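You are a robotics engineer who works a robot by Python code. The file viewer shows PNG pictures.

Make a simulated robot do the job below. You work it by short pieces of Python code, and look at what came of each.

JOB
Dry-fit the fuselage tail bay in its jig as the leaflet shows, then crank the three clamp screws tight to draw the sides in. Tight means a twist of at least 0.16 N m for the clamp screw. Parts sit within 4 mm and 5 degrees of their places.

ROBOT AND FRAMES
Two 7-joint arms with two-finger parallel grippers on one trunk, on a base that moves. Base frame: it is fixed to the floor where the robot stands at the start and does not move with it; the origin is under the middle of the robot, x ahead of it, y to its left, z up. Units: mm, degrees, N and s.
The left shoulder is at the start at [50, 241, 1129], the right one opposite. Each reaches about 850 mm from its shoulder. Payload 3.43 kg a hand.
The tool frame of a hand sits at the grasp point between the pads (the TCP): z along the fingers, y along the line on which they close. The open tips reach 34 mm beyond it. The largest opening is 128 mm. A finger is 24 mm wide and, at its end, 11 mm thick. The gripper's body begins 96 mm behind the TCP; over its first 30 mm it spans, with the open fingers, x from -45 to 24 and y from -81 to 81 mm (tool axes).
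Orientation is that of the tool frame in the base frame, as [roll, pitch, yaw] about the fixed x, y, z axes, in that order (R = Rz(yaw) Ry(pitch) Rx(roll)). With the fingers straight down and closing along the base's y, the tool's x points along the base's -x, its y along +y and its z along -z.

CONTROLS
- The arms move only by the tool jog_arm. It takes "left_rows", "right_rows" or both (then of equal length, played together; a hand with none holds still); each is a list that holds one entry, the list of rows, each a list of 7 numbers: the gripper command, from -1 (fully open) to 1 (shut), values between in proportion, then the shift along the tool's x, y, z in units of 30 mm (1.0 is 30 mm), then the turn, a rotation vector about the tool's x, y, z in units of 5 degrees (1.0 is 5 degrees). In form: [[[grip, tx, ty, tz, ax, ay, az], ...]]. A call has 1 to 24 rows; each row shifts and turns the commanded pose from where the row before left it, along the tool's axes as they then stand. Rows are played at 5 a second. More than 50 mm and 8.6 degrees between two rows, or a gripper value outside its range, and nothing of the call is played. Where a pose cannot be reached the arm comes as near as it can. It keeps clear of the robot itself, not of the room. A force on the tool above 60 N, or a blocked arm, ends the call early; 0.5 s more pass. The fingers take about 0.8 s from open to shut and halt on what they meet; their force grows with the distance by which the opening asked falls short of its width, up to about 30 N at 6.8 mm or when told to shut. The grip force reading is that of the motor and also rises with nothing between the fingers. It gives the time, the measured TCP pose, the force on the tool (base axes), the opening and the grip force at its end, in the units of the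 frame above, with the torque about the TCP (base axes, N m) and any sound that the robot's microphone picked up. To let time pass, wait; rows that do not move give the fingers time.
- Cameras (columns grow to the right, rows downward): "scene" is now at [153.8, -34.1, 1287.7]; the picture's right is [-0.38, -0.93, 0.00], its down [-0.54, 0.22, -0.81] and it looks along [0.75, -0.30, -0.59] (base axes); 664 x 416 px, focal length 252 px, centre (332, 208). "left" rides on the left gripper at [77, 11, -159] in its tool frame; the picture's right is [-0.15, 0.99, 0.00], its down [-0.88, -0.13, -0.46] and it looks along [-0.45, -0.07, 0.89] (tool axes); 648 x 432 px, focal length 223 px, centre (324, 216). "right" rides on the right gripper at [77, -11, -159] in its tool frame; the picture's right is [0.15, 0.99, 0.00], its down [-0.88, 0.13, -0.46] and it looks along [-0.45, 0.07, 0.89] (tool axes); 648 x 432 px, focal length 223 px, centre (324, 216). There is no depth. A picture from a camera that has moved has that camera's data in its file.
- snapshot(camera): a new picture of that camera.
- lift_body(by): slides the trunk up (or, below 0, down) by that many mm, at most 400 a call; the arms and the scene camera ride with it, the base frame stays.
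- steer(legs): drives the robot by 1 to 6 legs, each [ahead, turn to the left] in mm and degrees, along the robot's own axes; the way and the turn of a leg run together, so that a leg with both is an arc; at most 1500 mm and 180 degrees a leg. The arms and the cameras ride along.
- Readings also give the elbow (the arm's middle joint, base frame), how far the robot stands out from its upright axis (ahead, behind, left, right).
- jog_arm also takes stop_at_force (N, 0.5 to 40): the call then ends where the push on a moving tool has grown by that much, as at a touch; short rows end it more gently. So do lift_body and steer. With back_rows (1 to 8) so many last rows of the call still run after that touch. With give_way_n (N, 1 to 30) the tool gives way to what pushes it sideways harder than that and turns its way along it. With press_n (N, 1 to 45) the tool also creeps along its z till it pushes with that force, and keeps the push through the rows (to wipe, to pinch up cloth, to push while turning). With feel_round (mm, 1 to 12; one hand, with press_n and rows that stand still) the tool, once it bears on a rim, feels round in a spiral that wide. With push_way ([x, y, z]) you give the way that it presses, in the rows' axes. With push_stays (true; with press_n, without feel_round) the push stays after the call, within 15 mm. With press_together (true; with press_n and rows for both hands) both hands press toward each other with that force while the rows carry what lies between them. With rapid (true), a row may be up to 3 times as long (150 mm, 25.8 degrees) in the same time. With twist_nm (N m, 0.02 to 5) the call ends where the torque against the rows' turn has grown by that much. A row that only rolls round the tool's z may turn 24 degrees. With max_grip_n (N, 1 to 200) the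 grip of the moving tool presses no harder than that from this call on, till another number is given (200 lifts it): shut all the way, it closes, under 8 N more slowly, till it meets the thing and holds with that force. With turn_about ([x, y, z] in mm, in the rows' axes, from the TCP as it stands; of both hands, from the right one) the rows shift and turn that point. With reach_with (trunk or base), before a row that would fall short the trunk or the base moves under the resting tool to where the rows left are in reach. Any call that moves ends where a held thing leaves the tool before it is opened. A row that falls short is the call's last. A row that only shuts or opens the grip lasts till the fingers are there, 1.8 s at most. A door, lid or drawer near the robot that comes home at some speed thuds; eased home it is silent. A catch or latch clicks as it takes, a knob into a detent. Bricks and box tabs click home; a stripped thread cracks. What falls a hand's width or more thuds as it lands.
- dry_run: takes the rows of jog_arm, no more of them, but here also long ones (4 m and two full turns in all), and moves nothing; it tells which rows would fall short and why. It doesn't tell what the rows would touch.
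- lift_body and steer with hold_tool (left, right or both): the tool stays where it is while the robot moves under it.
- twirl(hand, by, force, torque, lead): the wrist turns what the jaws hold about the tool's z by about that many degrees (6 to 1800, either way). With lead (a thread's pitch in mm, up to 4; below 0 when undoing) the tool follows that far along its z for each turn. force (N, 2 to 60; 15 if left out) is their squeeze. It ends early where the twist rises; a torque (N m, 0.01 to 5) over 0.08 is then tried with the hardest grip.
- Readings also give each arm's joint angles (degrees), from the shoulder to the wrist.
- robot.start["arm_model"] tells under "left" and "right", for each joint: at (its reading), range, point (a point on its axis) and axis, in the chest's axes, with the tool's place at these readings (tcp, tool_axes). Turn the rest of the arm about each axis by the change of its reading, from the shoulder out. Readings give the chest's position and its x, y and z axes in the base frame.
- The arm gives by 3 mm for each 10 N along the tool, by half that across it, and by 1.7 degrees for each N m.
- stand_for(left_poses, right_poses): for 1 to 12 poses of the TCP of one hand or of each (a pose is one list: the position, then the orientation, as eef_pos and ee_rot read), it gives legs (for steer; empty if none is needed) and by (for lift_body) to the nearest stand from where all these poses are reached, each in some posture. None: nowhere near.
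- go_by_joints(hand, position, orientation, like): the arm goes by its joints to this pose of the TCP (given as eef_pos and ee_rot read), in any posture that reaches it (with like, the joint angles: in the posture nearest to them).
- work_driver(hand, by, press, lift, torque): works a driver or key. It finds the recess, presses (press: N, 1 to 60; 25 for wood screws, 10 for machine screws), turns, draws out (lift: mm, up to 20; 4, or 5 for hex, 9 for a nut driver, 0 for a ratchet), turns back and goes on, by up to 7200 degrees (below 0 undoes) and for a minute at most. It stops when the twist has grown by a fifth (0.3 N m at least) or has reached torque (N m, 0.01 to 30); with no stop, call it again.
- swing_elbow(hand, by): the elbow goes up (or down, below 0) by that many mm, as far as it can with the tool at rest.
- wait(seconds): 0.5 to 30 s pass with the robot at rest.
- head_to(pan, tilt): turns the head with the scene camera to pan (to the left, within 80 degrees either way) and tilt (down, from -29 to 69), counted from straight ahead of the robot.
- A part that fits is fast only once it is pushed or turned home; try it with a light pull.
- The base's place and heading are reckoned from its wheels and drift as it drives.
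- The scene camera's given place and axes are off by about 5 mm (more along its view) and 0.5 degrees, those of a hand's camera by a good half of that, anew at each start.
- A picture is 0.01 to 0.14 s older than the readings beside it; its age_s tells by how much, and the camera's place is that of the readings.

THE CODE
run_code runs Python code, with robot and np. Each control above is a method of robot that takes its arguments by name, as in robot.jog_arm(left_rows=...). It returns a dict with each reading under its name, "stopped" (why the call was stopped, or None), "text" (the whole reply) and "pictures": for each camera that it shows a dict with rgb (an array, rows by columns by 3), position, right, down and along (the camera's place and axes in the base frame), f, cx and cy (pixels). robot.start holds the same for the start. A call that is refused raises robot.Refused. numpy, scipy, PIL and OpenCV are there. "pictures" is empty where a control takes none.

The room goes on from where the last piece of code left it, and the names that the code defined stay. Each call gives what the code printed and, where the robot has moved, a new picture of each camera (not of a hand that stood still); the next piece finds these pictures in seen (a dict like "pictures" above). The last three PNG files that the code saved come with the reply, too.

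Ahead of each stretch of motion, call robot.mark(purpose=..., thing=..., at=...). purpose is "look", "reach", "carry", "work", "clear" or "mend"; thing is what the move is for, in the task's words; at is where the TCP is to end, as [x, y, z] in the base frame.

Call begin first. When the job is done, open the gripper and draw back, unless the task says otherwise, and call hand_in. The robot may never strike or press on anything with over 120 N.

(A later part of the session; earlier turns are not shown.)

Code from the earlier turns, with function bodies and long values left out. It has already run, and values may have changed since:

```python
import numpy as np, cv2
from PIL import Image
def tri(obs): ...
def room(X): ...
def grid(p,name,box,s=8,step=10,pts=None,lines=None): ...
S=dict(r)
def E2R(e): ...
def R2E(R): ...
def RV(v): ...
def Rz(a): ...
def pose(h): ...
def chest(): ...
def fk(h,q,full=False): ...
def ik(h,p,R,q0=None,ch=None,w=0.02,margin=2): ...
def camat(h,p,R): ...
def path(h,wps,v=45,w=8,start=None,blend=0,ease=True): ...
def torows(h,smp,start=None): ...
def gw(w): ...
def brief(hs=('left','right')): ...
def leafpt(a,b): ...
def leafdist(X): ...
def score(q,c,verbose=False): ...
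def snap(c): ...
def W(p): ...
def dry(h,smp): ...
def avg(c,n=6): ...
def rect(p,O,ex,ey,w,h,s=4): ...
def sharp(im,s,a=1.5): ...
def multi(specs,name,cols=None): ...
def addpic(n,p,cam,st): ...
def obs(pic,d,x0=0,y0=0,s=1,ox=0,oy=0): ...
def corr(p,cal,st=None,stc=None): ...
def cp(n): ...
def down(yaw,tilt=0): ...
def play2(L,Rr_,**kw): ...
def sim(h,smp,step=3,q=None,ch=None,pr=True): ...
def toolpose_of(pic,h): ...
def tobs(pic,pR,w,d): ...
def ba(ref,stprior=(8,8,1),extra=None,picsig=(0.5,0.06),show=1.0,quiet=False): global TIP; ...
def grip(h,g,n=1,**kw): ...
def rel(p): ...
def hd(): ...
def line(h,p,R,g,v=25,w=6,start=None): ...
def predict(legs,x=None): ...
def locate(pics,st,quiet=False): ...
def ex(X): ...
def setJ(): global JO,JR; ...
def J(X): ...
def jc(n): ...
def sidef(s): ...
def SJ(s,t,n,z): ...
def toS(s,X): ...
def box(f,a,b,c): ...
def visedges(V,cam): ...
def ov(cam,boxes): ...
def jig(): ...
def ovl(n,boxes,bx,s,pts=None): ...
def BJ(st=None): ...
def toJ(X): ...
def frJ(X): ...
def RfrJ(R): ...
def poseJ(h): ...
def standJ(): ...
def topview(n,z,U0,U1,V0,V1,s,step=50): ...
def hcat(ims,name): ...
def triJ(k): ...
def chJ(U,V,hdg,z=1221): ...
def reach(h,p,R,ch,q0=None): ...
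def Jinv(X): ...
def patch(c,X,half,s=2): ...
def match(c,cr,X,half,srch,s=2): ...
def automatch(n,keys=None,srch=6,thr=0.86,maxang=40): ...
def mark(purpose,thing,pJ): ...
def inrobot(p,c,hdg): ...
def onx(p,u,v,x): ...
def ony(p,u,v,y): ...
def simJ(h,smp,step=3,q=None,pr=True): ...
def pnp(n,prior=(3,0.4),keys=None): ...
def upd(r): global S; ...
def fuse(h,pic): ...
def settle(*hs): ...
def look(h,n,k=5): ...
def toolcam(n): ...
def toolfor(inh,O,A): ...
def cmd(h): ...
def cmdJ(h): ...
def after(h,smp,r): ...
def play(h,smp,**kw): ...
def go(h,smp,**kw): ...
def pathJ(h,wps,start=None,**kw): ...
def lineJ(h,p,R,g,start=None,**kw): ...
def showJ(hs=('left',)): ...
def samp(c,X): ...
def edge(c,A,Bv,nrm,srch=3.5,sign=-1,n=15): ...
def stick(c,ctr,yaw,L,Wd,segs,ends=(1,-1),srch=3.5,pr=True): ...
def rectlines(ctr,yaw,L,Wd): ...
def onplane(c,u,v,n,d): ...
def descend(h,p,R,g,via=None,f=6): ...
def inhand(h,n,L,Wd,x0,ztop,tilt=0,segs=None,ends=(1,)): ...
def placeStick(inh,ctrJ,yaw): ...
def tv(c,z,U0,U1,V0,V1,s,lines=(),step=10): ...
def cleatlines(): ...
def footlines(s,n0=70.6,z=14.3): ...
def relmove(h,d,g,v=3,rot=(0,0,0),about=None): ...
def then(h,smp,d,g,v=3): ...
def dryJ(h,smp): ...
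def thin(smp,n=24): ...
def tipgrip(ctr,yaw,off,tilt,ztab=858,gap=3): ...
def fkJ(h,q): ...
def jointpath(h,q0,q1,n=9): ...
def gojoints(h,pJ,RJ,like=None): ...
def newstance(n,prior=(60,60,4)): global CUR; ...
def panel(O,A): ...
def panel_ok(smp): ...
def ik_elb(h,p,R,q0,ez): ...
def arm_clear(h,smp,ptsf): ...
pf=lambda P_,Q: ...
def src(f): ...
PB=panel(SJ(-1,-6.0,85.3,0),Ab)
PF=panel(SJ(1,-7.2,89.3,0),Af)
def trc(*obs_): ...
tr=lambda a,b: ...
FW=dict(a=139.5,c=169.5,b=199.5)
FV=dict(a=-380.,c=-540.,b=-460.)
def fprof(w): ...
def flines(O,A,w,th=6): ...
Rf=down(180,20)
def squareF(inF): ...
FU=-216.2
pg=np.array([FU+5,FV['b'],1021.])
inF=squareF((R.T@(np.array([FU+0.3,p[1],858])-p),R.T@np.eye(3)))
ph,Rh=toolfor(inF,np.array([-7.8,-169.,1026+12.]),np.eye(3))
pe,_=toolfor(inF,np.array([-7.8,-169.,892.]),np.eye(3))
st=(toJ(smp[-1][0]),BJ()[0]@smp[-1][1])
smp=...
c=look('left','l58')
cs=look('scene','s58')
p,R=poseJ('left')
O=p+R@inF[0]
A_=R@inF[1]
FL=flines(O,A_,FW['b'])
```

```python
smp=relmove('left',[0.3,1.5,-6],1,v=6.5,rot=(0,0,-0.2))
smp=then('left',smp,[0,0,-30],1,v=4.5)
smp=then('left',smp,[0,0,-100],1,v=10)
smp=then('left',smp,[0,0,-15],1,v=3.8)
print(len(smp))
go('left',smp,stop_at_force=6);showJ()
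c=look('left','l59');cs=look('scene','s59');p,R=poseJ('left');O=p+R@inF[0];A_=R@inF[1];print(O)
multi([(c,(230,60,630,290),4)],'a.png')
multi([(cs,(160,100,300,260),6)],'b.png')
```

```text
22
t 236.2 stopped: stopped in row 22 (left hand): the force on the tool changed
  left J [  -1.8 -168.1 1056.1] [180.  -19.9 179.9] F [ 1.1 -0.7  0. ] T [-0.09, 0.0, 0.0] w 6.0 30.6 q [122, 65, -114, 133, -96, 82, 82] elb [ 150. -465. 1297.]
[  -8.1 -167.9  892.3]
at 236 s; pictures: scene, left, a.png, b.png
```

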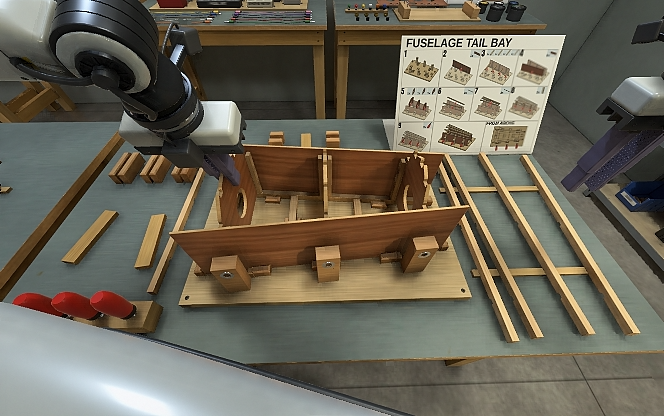

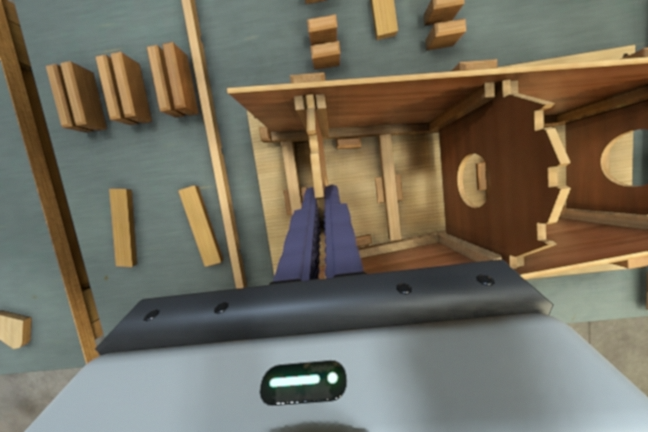

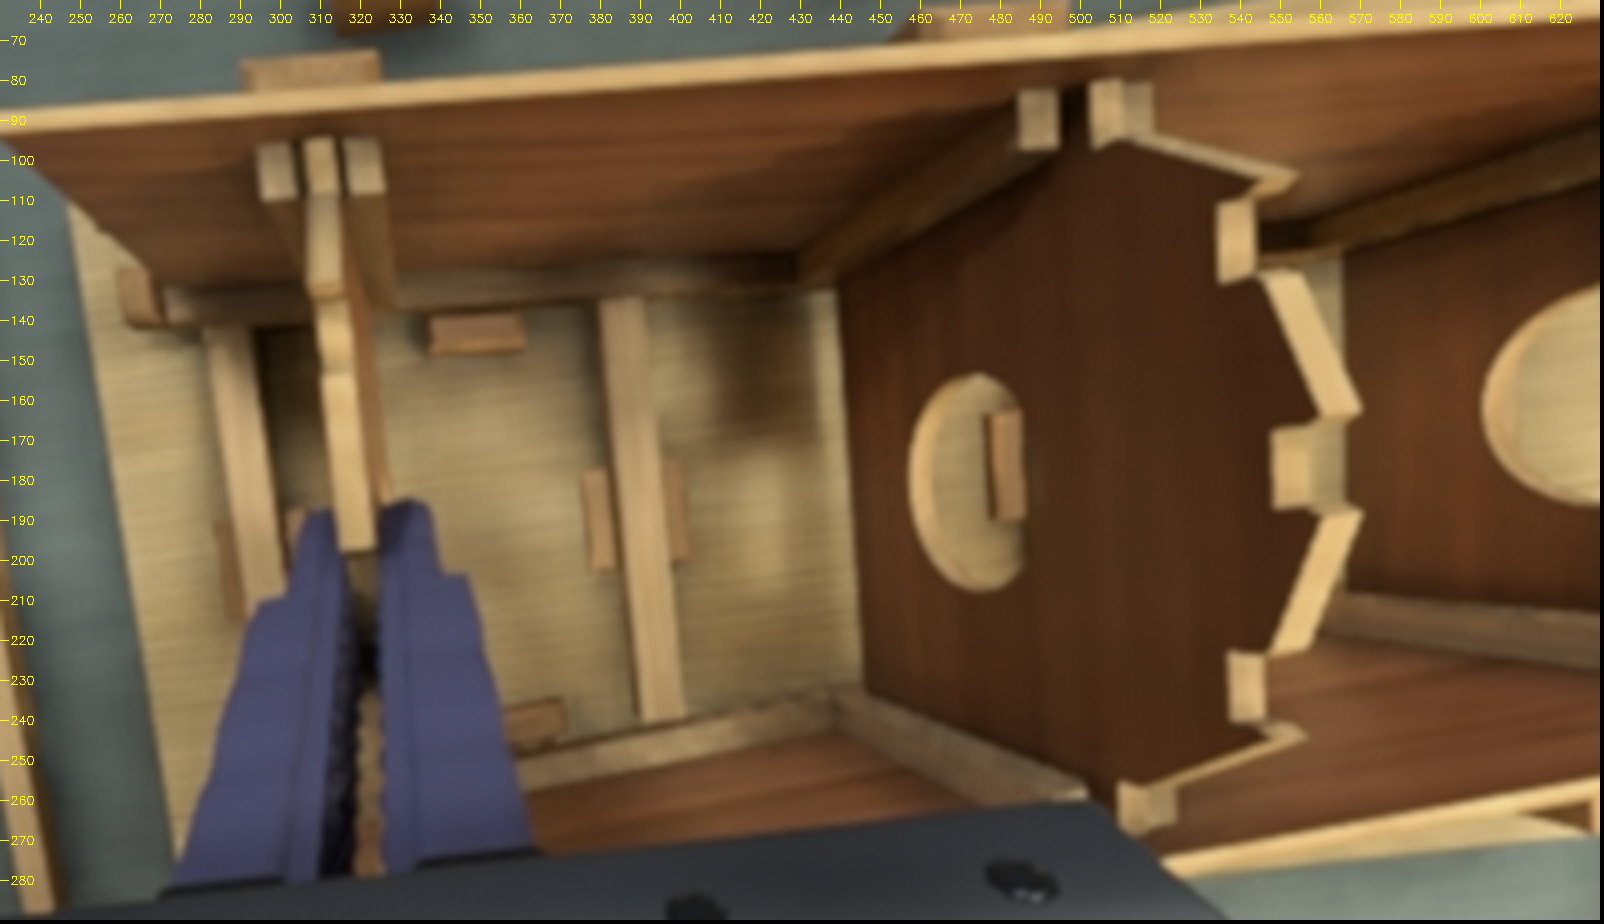

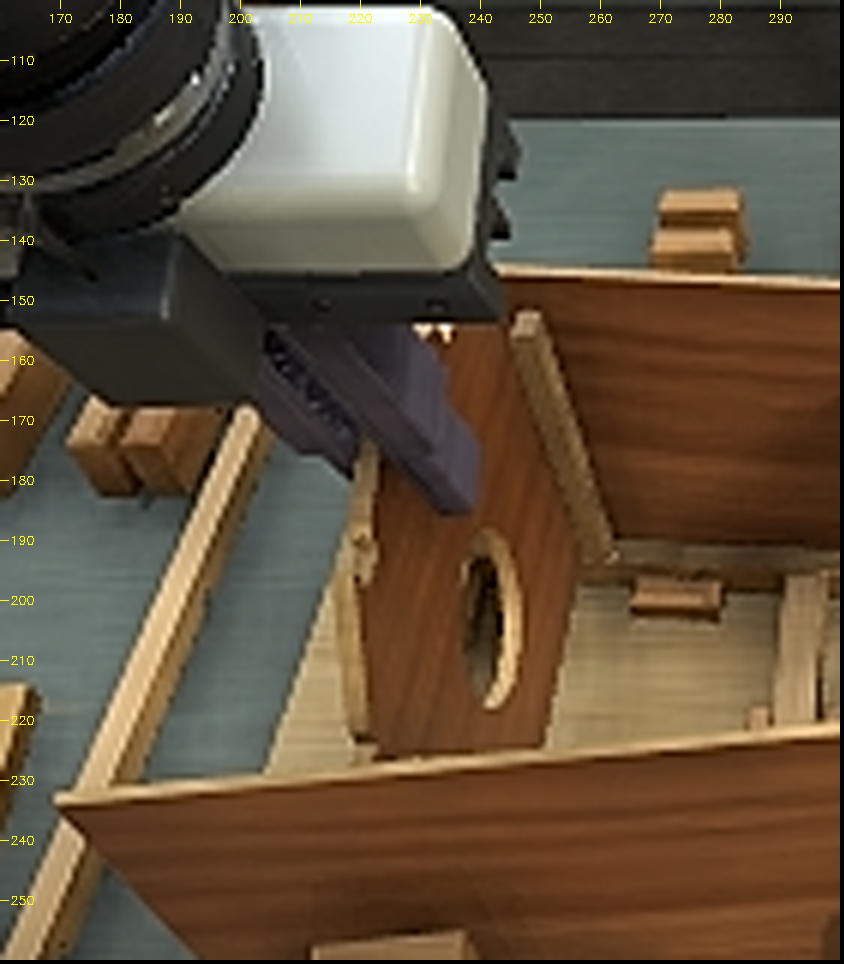

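```python
def side_view(c,O,ex,ez,w,h,s=8,step=10):
    im=rect(c,np.asarray(O,float)+np.asarray(ez,float)*h,ex,-np.asarray(ez,float),w,h,s).copy()
    for x in range(0,int(w),step): cv2.line(im,(int(x*s),0),(int(x*s),8),(255,255,0),1);cv2.putText(im,str(x),(int(x*s)-6,20),0,0.4,(255,255,0),1)
    for z in range(0,int(h),step): y=int((h-z)*s);cv2.line(im,(0,y),(8,y),(255,255,0),1);cv2.putText(im,str(z),(10,y+4),0,0.4,(255,255,0),1)
    return im
a=side_view(jc('l59'),[-7.5-100,0,892+100],[1,0,0],[0,0,1],200,90,8)
b=side_view(jc('l48'),[-216.2-100,-537,858+100],[1,0,0],[0,0,1],200,90,8)
Image.fromarray(np.vstack([a,b])).save('a.png')
# longeron 2 side faces
ims=[side_view(jc(n),[U0,Vf,853],[1,0,0],[0,0,1],200,25,8) for n,U0,Vf in(('l59',-207,-332.5),('l58',-207,-332.5),('l53',-207,-344.5),('l59',-60,-332.5),('l53',-360,-344.5),('s59',-60,-332.5))]
Image.fromarray(np.vstack(ims)).save('b.png')
for n in('l57','l58','l59','l53'):
    try: stick(jc(n),[-107,-338.5,873.4],0,481,12,[(-220,-140),(-120,-40),(-40,30)],ends=(-1,))
    except Exception as e: print(n,e)
stick(jc('l58'),[-107,-338.5,873.4],0,481,12,[(-220,-140),(-120,-40),(-40,30),(130,220)])
```

```text
stick [-107.7 -337.5  873.4] -0.11 widths [13.1 13.  12.9] grad [26.3 27.1 19.6] ends [ 0.  22.3]
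stick [-108.2 -339.2  873.4] -0.12 widths [13.5 14.3 13.6] grad [17.1 18.2 16.9] ends [ 0.  15.7]
stick [-112.4 -339.4  873.4] -0.19 widths [13.  13.7 13. ] grad [21.  25.  22.1] ends [1.9 2.5]
stick [-108.2 -337.   873.4] -0.1 widths [12.9 12.9 12.9] grad [28.2 29.5 20.4] ends [ 0.  23.5]
stick [-107.  -339.1  873.4] -0.07 widths [13.4 14.3 13.5 13.9] grad [17.2 18.2 16.8 15. ] ends [ 1.2 12.7  1.2 15.7]
at 236 s; pictures: a.png, b.png
```

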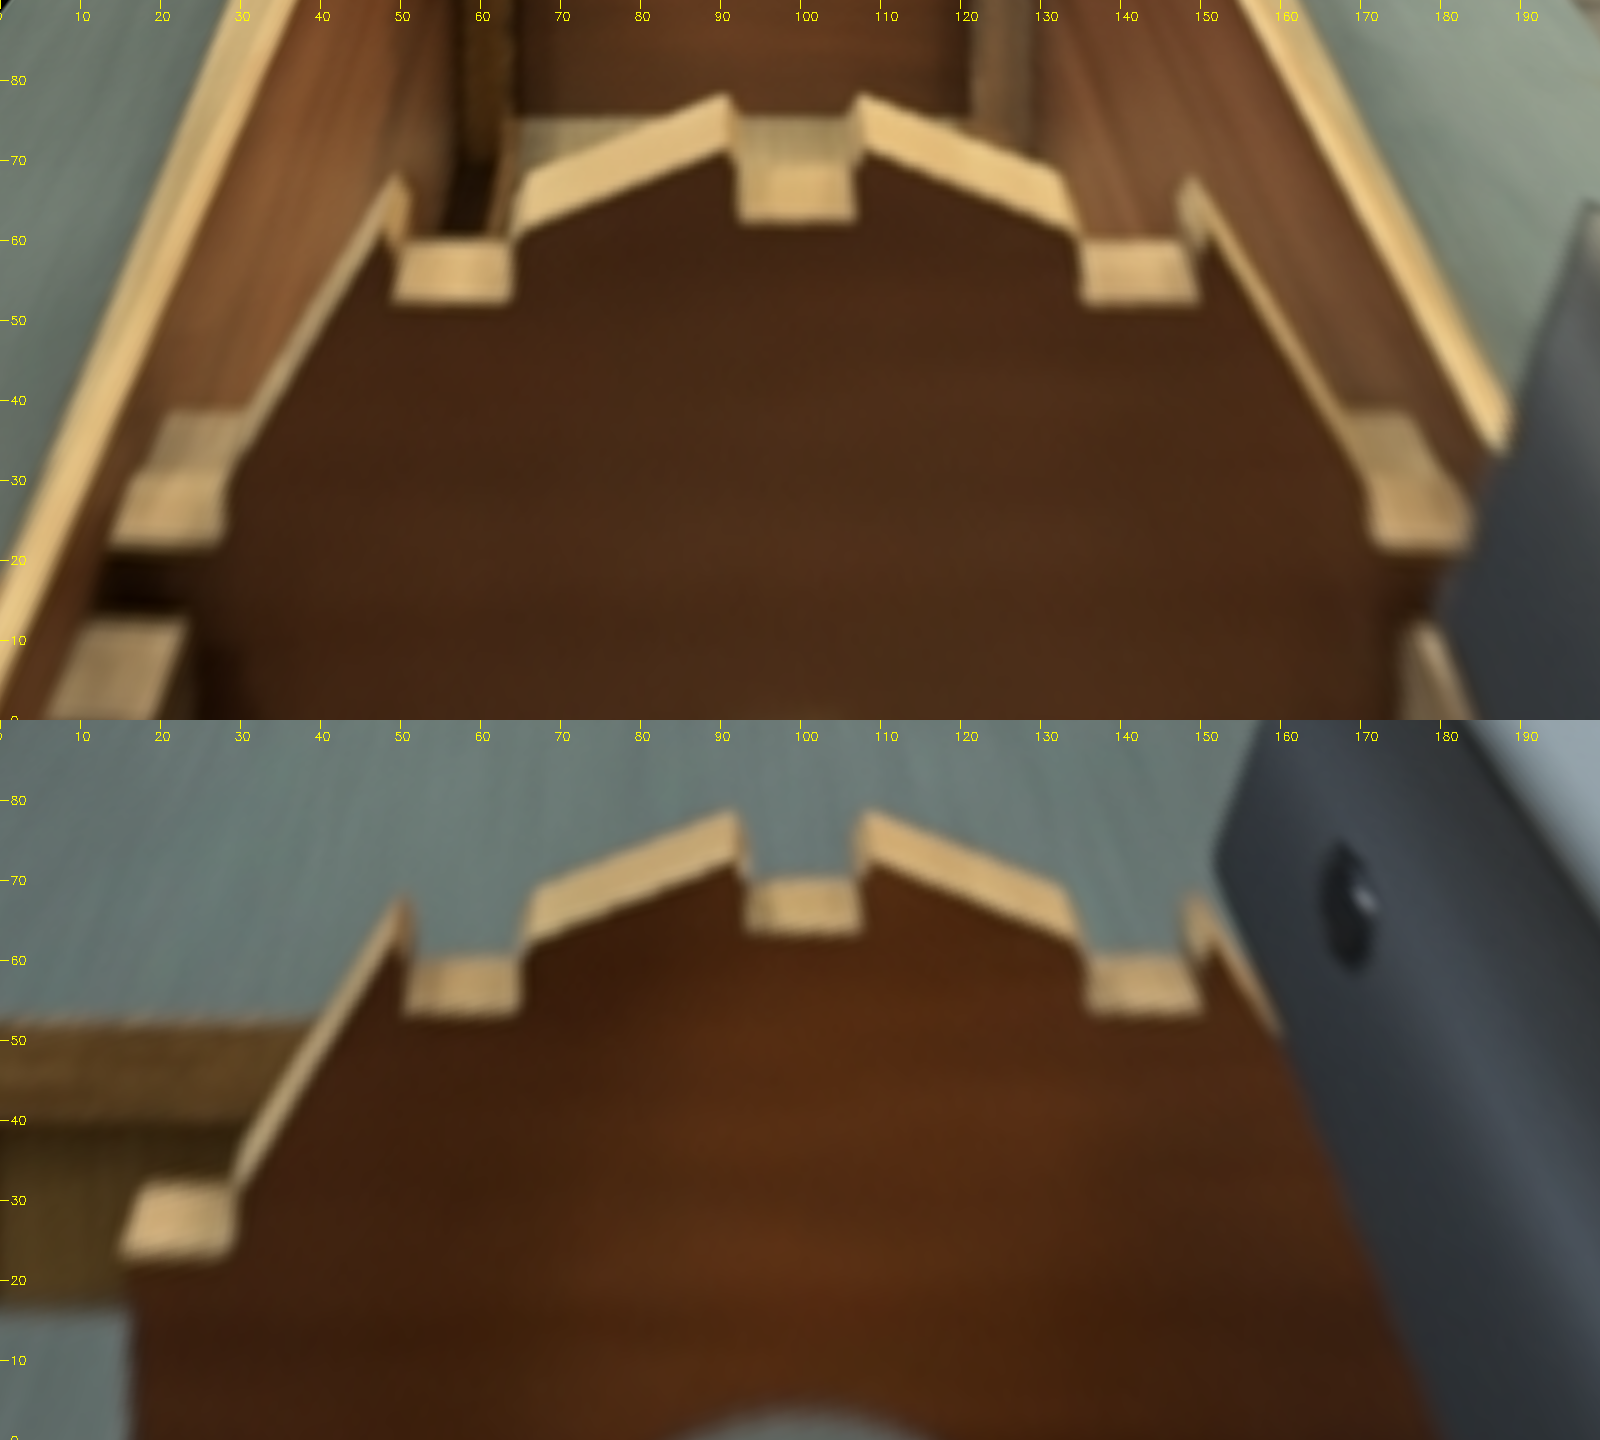

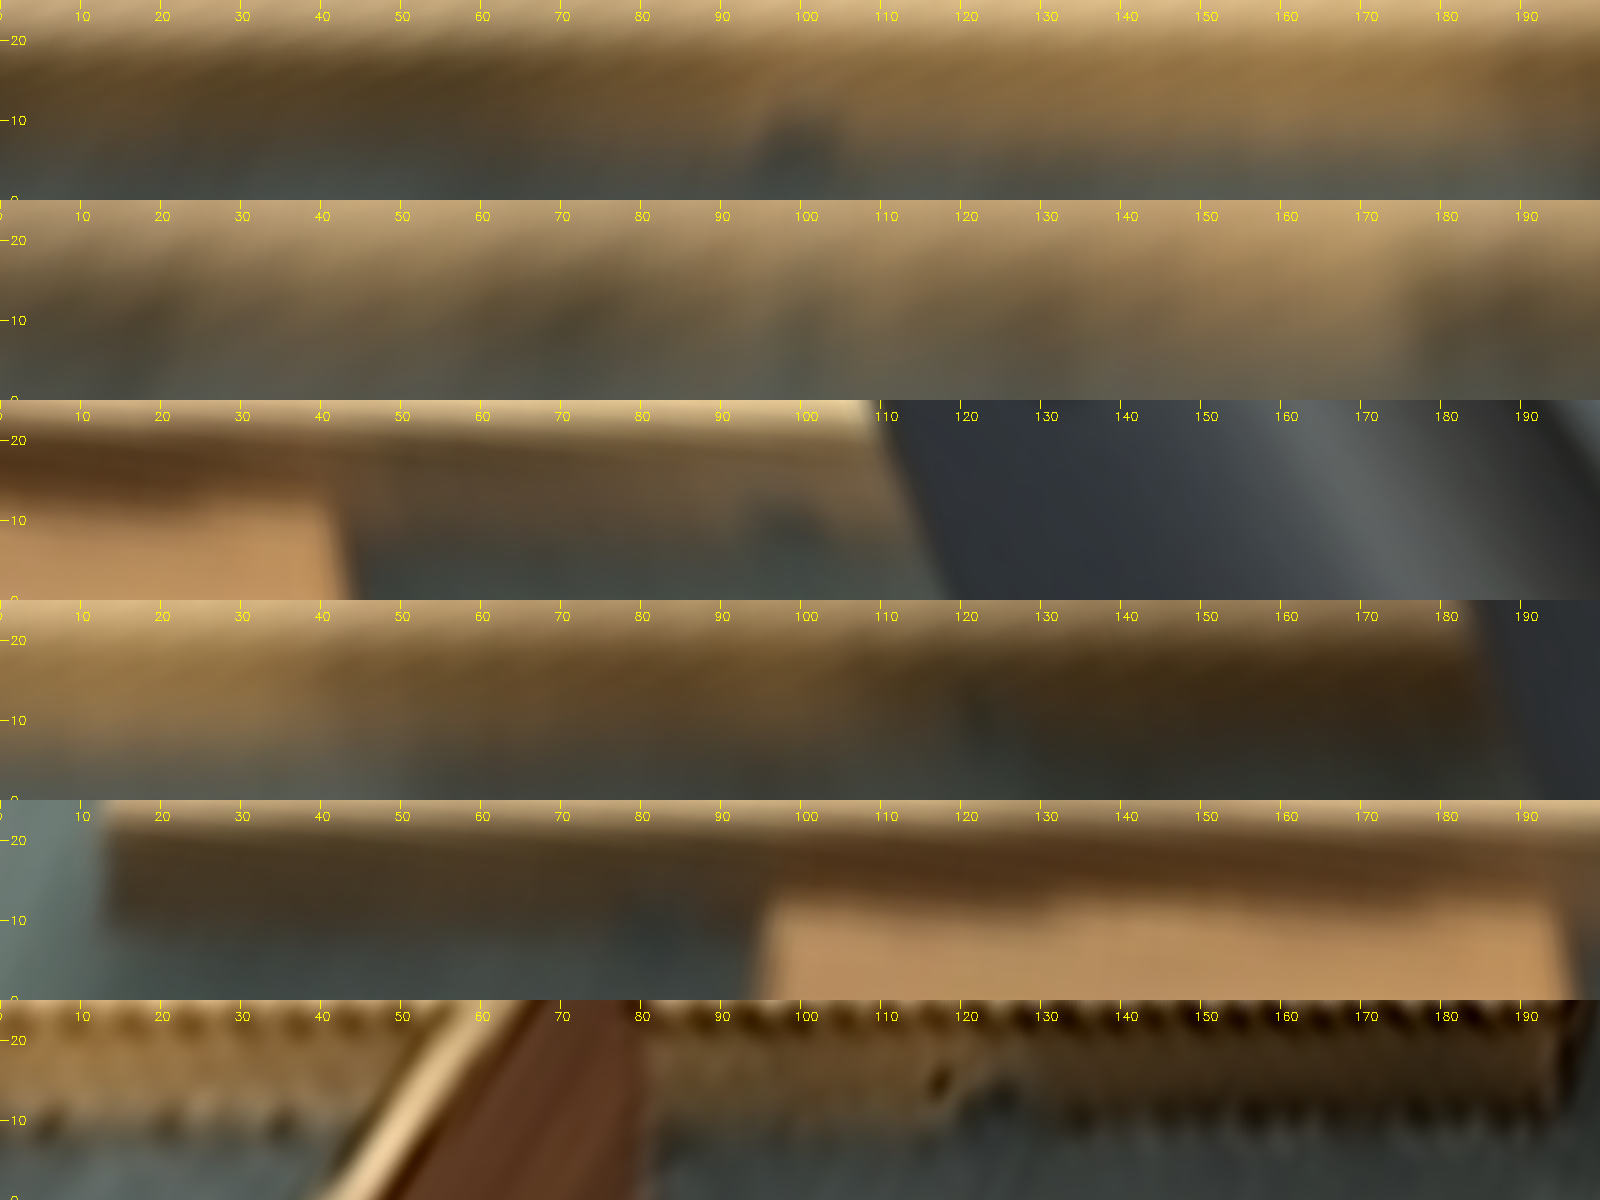

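```python
p,R=cmdJ('left')
mark('clear','big former',p+[15,0,70])
grip('left',gw(26))
R0=down(180,0);pg=np.array([-107.5+28,-338.3,867.5+34])
smp=lineJ('left',p-Rf[:,2]*30,Rf,gw(26),v=16);st=(toJ(smp[-1][0]),BJ()[0]@smp[-1][1])
smp+=pathJ('left',[(p+[16,0,72],Rf,gw(30)),(np.array([-60,-335,1115.]),down(180,4),gw(30)),(pg+[0,0,70],R0,gw(30)),(pg+[0,0,35],R0,gw(30))],v=38,start=st,blend=0.9)
print(len(smp));o=simJ('left',smp,step=2)
mark('reach','longeron',pg)
if go('left',smp):
    showJ();c=look('left','l60');cs=look('scene','s60')
    stick(c,[-107.5,-338.3,872.5],0,481,12,[(-130,-70),(-60,0)],ends=())
    multi([(c,(200,0,648,300),4)],'a.png')
```

```text
14
0 [ 124   65 -113  133  -94   84   82] 0.0 tcp [   3. -168. 1070.] elb [ 152. -461. 1303.]
2 [ 128   64 -109  132  -88   88   81] 0.0 tcp [  11. -168. 1105.] elb [ 157. -461. 1314.]
4 [ 130   71 -109  125  -83   93   68] 0.0 tcp [  -6. -214. 1125.] elb [ 180. -483. 1298.]
6 [ 129   76 -110  112  -82   97   51] 0.0 tcp [ -36. -281. 1119.] elb [ 196. -498. 1279.]
8 [ 126   77 -113  100  -82   98   38] 0.0 tcp [ -61. -332. 1097.] elb [ 196. -499. 1271.]
10 [ 119   77 -117   98  -84   89   36] 0.0 tcp [ -72. -337. 1027.] elb [ 189. -497. 1261.]
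12 [ 110   74 -121   95  -85   78   35] 0.0 tcp [ -80. -338.  953.] elb [ 174. -488. 1251.]
13 [ 108   73 -122   94  -86   75   35] 0.0 tcp [ -80. -338.  936.] elb [ 171. -487. 1248.]
 dev left [ 2.17  0.22 -4.46] [-0.12 -0.25  0.19]
t 240.3 stopped: 
  left J [ -77.3 -338.1  932. ] [-179.9    0.2 -179.8] F [-0.  -0.7  0.1] T [0.02, 0.05, 0.03] w 29.6 0.1 q [109, 73, -124, 94, -86, 75, 35] elb [ 169. -488. 1245.]
stick [-107.5 -338.7  872.5] -0.29 widths [12.9 13. ] grad [46.9 51.1] ends []
at 240 s; pictures: scene, left, a.png
```

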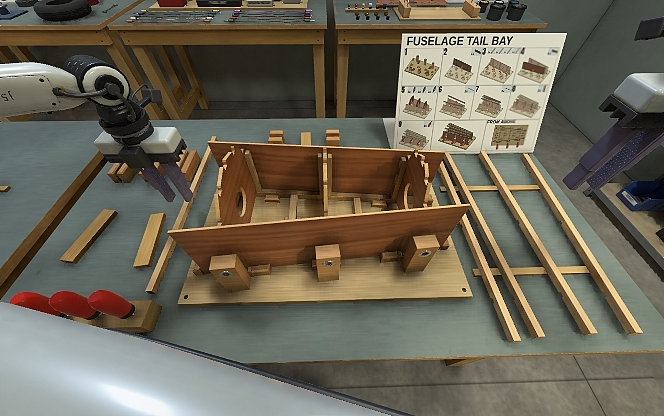

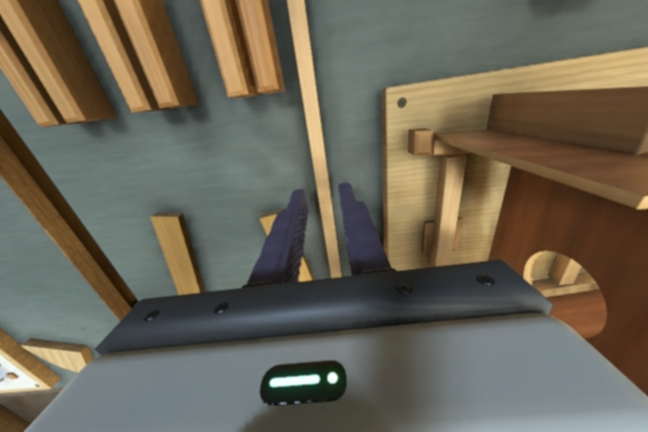

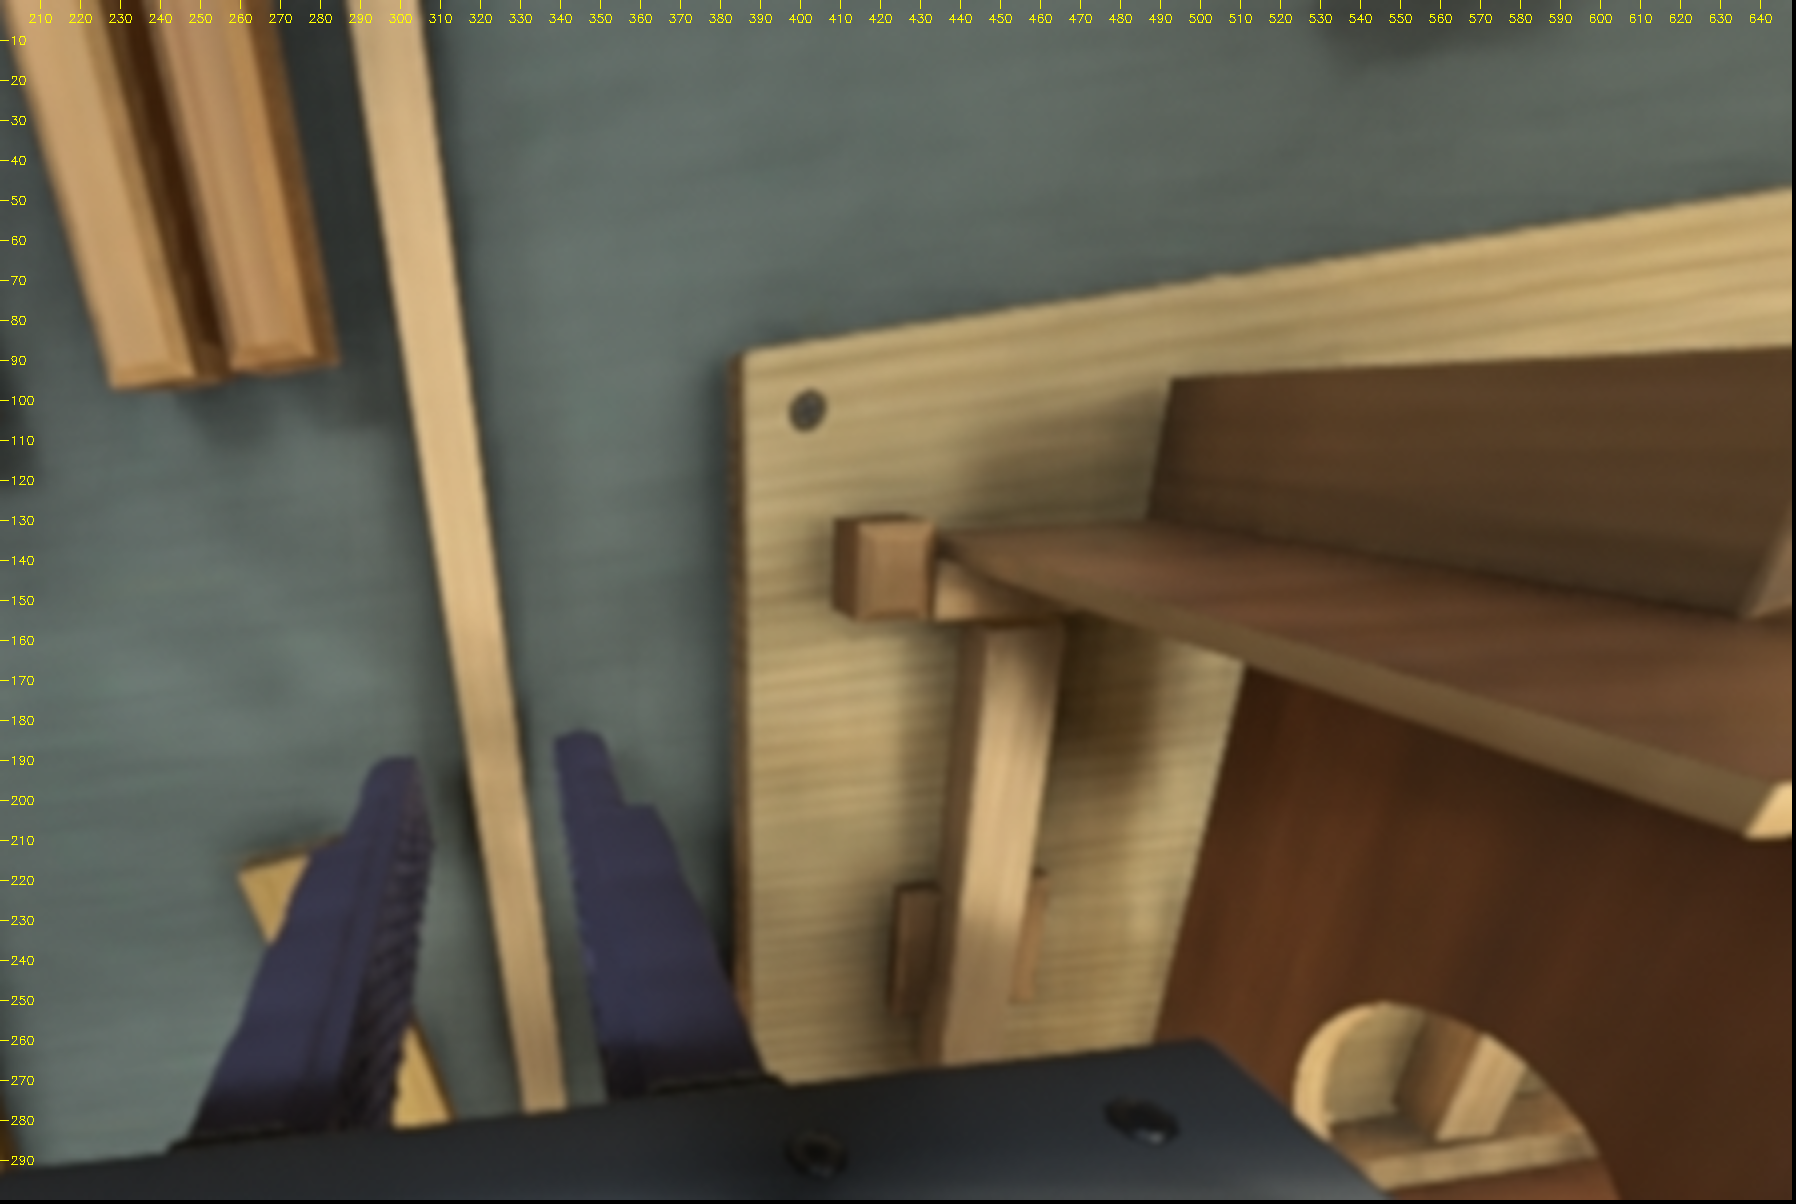

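```python
pg=np.array([-79.5,-338.7,901.3])
smp=lineJ('left',pg+[-0.5,0,1.6],down(179.85,0),gw(24),v=11)
smp+=[smp[-1]]
go('left',smp);showJ();settle('left');print(poseJ('left')[0])
```

```text
dev left [ 0.15 -0.19  0.95] [-0.11 -0.17  0.41]
t 241.2 stopped: 
  left J [ -79.9 -338.9  903.9] [-179.9    0.2 -179.7] F [ 0.4  0.1 -0.8] T [0.0, 0.0, 0.01] w 23.8 0.1 q [105, 72, -124, 93, -86, 70, 35] elb [ 161. -483. 1239.]
[ -79.9 -338.9  903.9]
at 241 s; pictures: scene, left
```

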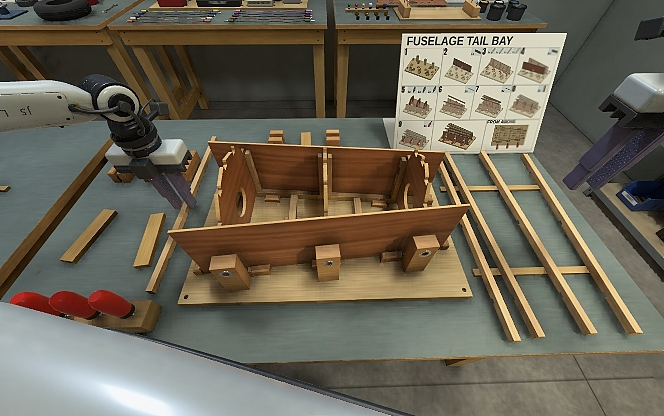

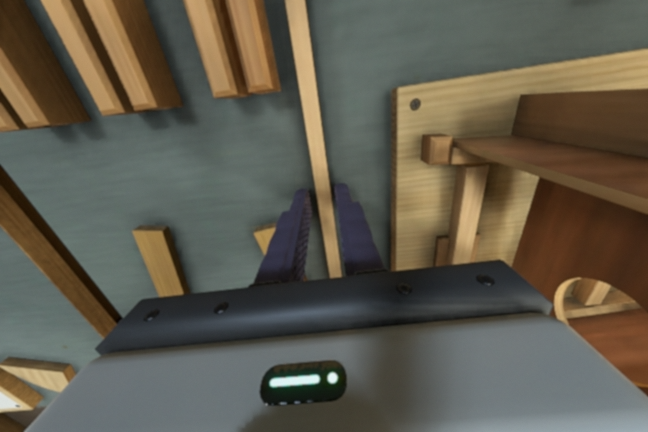

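```python
smp=relmove('left',[0,0,-2.8],gw(24),v=3)
smp+=[(smp[-1][0],smp[-1][1],1)]*4
go('left',smp);showJ()
c=look('left','l61');cs=look('scene','s61');p,R=poseJ('left');print(p)
stick(c,[-107.5,-338.3,872.5],0,481,12,[(-105,-60),(-50,0)],ends=())
stick(cs,[-107.5,-338.3,872.5],0,481,12,[(-170,-120),(130,220)],ends=(1,))
multi([(c,(270,140,380,290),8)],'a.png')
```

```text
dev left [-0.16 -0.02  0.21] [-0.1  -0.05 -0.29]
t 242.7 stopped: 
  left J [ -80.1 -338.8  900.6] [-179.9    0.1  179.7] F [-0.3 -0.7 -0.1] T [0.01, 0.01, 0.02] w 10.9 30.2 q [105, 72, -124, 93, -86, 70, 34] elb [ 167. -482. 1240.]
[ -80.1 -338.8  900.6]
stick [-107.5 -339.6  872.5] -0.25 widths [12.8 12.8] grad [64.2 56. ] ends []
stick [-104.1 -338.8  872.5] 1.53 widths [12.6 14.1] grad [27.9  3.9] ends [ 0.1 17.5]
at 243 s; pictures: scene, left, a.png
```

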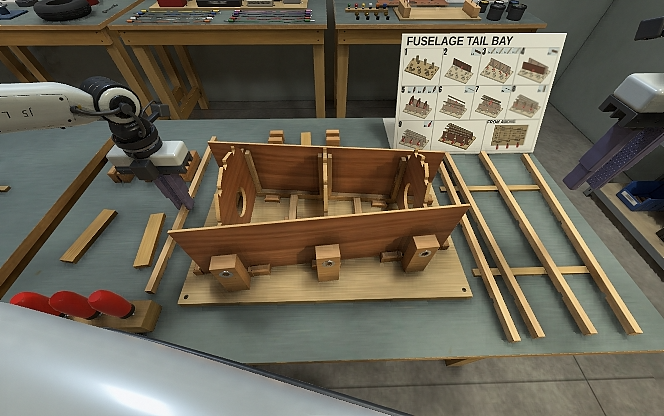

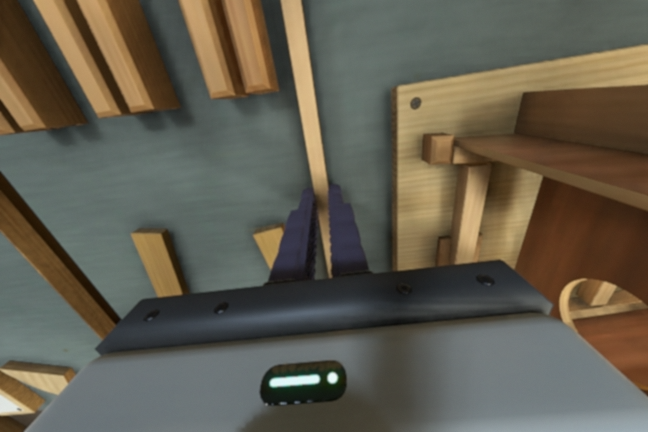

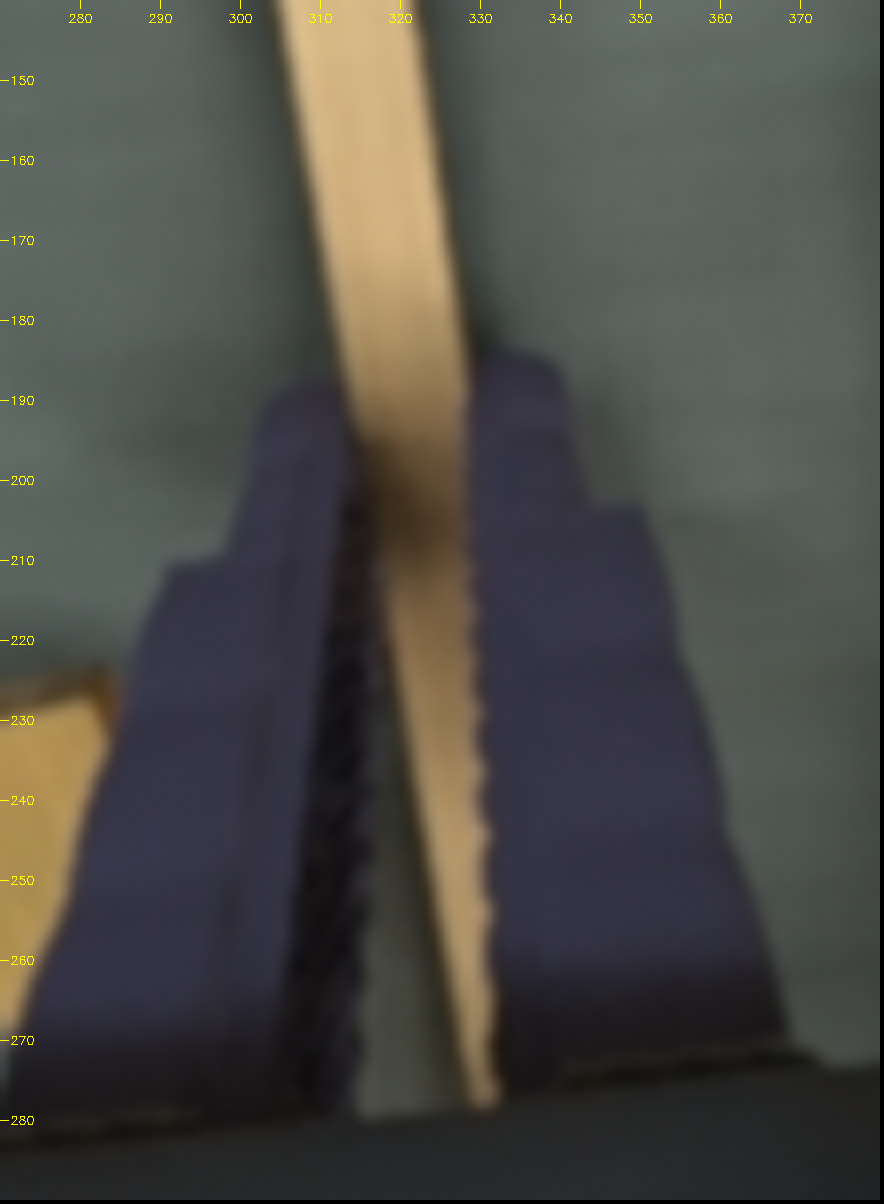

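```python
p,R=poseJ('left')
inL=(np.array([27.4,0,p[2]-872]),down(0,0).T@np.eye(3))
pc,Rc=cmdJ('left')
ph,Rh=placeStick(inL,SJ(-1,-5.8,75.5,1040+14-876),265)
pe,_=placeStick(inL,SJ(-1,-5.8,76.4,1031.5-876),265)
print(ph,R2E(Rh))
mark('carry','longeron',pe)
smp=lineJ('left',pc+[0,0,14],Rc,1,v=8);st=(toJ(smp[-1][0]),BJ()[0]@smp[-1][1])
smp+=pathJ('left',[(pc+[0,0,205],Rc,1),(pc+[0,30,245],down(187),1),(np.array([ph[0],ph[1]-10,1146]),Rh,1),(ph,Rh,1)],v=42,w=6.5,start=st,blend=0.8)
print(len(smp));o=simJ('left',smp,step=2)
def stickclear(h,smp,inh,L=481):
    worst=1e9
    for p_,R_,g in smp:
        p_=toJ(p_);R_=BJ()[0]@R_
        for s_ in np.linspace(-L/2,L/2,49):
            X=p_+R_@(inh[0]+inh[1][:,0]*s_)
            if -260<X[1]<260 and -130<X[0]<135: worst=min(worst,X[2]-14)
    return worst
print([round(stickclear('left',[s_],inL)) for s_ in smp])
```

```text
[ -83.3   28.1 1082.6] [-180.    0.  -95.]
23
0 [ 105   72 -124   93  -86   71   34] 0.0 tcp [ -80. -339.  908.] elb [ 165. -483. 1241.]
2 [ 109   73 -123   94  -86   76   34] 0.0 tcp [ -80. -339.  937.] elb [ 171. -487. 1247.]
4 [ 118   74 -118   95  -83   88   34] 0.0 tcp [ -80. -339. 1018.] elb [ 179. -491. 1261.]
6 [ 125   72 -114   91  -79   99   34] 0.0 tcp [ -80. -335. 1097.] elb [ 175. -484. 1282.]
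8 [ 128   65 -112   90  -74  103   50] 0.0 tcp [ -80. -293. 1145.] elb [ 158. -463. 1309.]
10 [ 127   58 -112   90  -71  100   69] 0.0 tcp [ -81. -241. 1146.] elb [ 138. -438. 1324.]
12 [ 126   51 -112   90  -68   97   87] 0.0 tcp [ -81. -188. 1146.] elb [ 120. -408. 1339.]
14 [ 125   43 -112   87  -66   94  104] 0.0 tcp [ -82. -136. 1146.] elb [ 103. -372. 1352.]
16 [ 124   35 -112   83  -63   92  119] 0.0 tcp [ -82.  -83. 1146.] elb [  89. -330. 1363.]
18 [ 123   26 -113   77  -60   90  134] 0.0 tcp [ -83.  -31. 1146.] elb [  80. -283. 1370.]
20 [ 121   19 -114   71  -59   88  147] 0.0 tcp [ -83.   16. 1134.] elb [  74. -240. 1368.]
22 [ 116   17 -115   73  -61   83  149] 0.0 tcp [ -83.   28. 1083.] elb [  65. -232. 1348.]
[1000000000, 1000000000, 1000000000, 1000000000, 1000000000, 1000000000, 1000000000, 1000000000, 1102, 1103, 1103, 1103, 1103, 1103, 1103, 1103, 1103, 1103, 1103, 1103, 1091, 1058, 1040]
at 243 s; pictures: none, as the robot has not moved
```

```python
go('left',smp);showJ()
c=look('left','l62');cs=look('scene','s62');p,R=poseJ('left')
def stickbox(p,R,inh,L=481,W=12,H=14):
    return [box(lambda a,b,c_:p+R@(inh[0]+inh[1]@np.array([a,b,c_])),(-L/2,L/2),(-W/2,W/2),(-H,0))]
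FP=dict(a=np.array([-7.7,170.,892]),c=np.array([-7.5,1.9,892]),b=np.array([-8.1,-168.8,892]))
FLs=sum([flines(FP[k],np.eye(3),FW[k]) for k in FP],[])
SB=stickbox(p,R,inL)
print([np.round(toS(-1,p+R@(inL[0]+inL[1][:,0]*s_)),1) for s_ in(-240,0,240)])
multi([(c,(220,0,460,290),5,dict(lines=FLs+ov(c,PB+SB)))],'a.png')
multi([(cs,(195,115,290,170),10,dict(lines=ov(cs,PB+SB))),(cs,(370,125,465,180),10,dict(lines=ov(cs,PB+SB))),(cs,(195,115,290,170),10),(cs,(370,125,465,180),10)],'b.png',cols=2)
```

```text
dev left [-1.22 -2.96 -0.9 ] [-0.29  0.04 -0.15]
t 247.8 stopped: 
  left J [ -84.6   25.1 1081.7] [180.   -0.3 -95.1] F [-0.4 -0.3 -0.9] T [0.01, -0.01, -0.01] w 10.9 29.8 q [115, 18, -113, 73, -63, 84, 149] elb [  63. -234. 1343.]
[array([231. ,  75.9, 176. ]), array([ -9. ,  76.5, 177.2]), array([-249. ,   77.2,  178.5])]
at 248 s; pictures: scene, left, a.png, b.png
```

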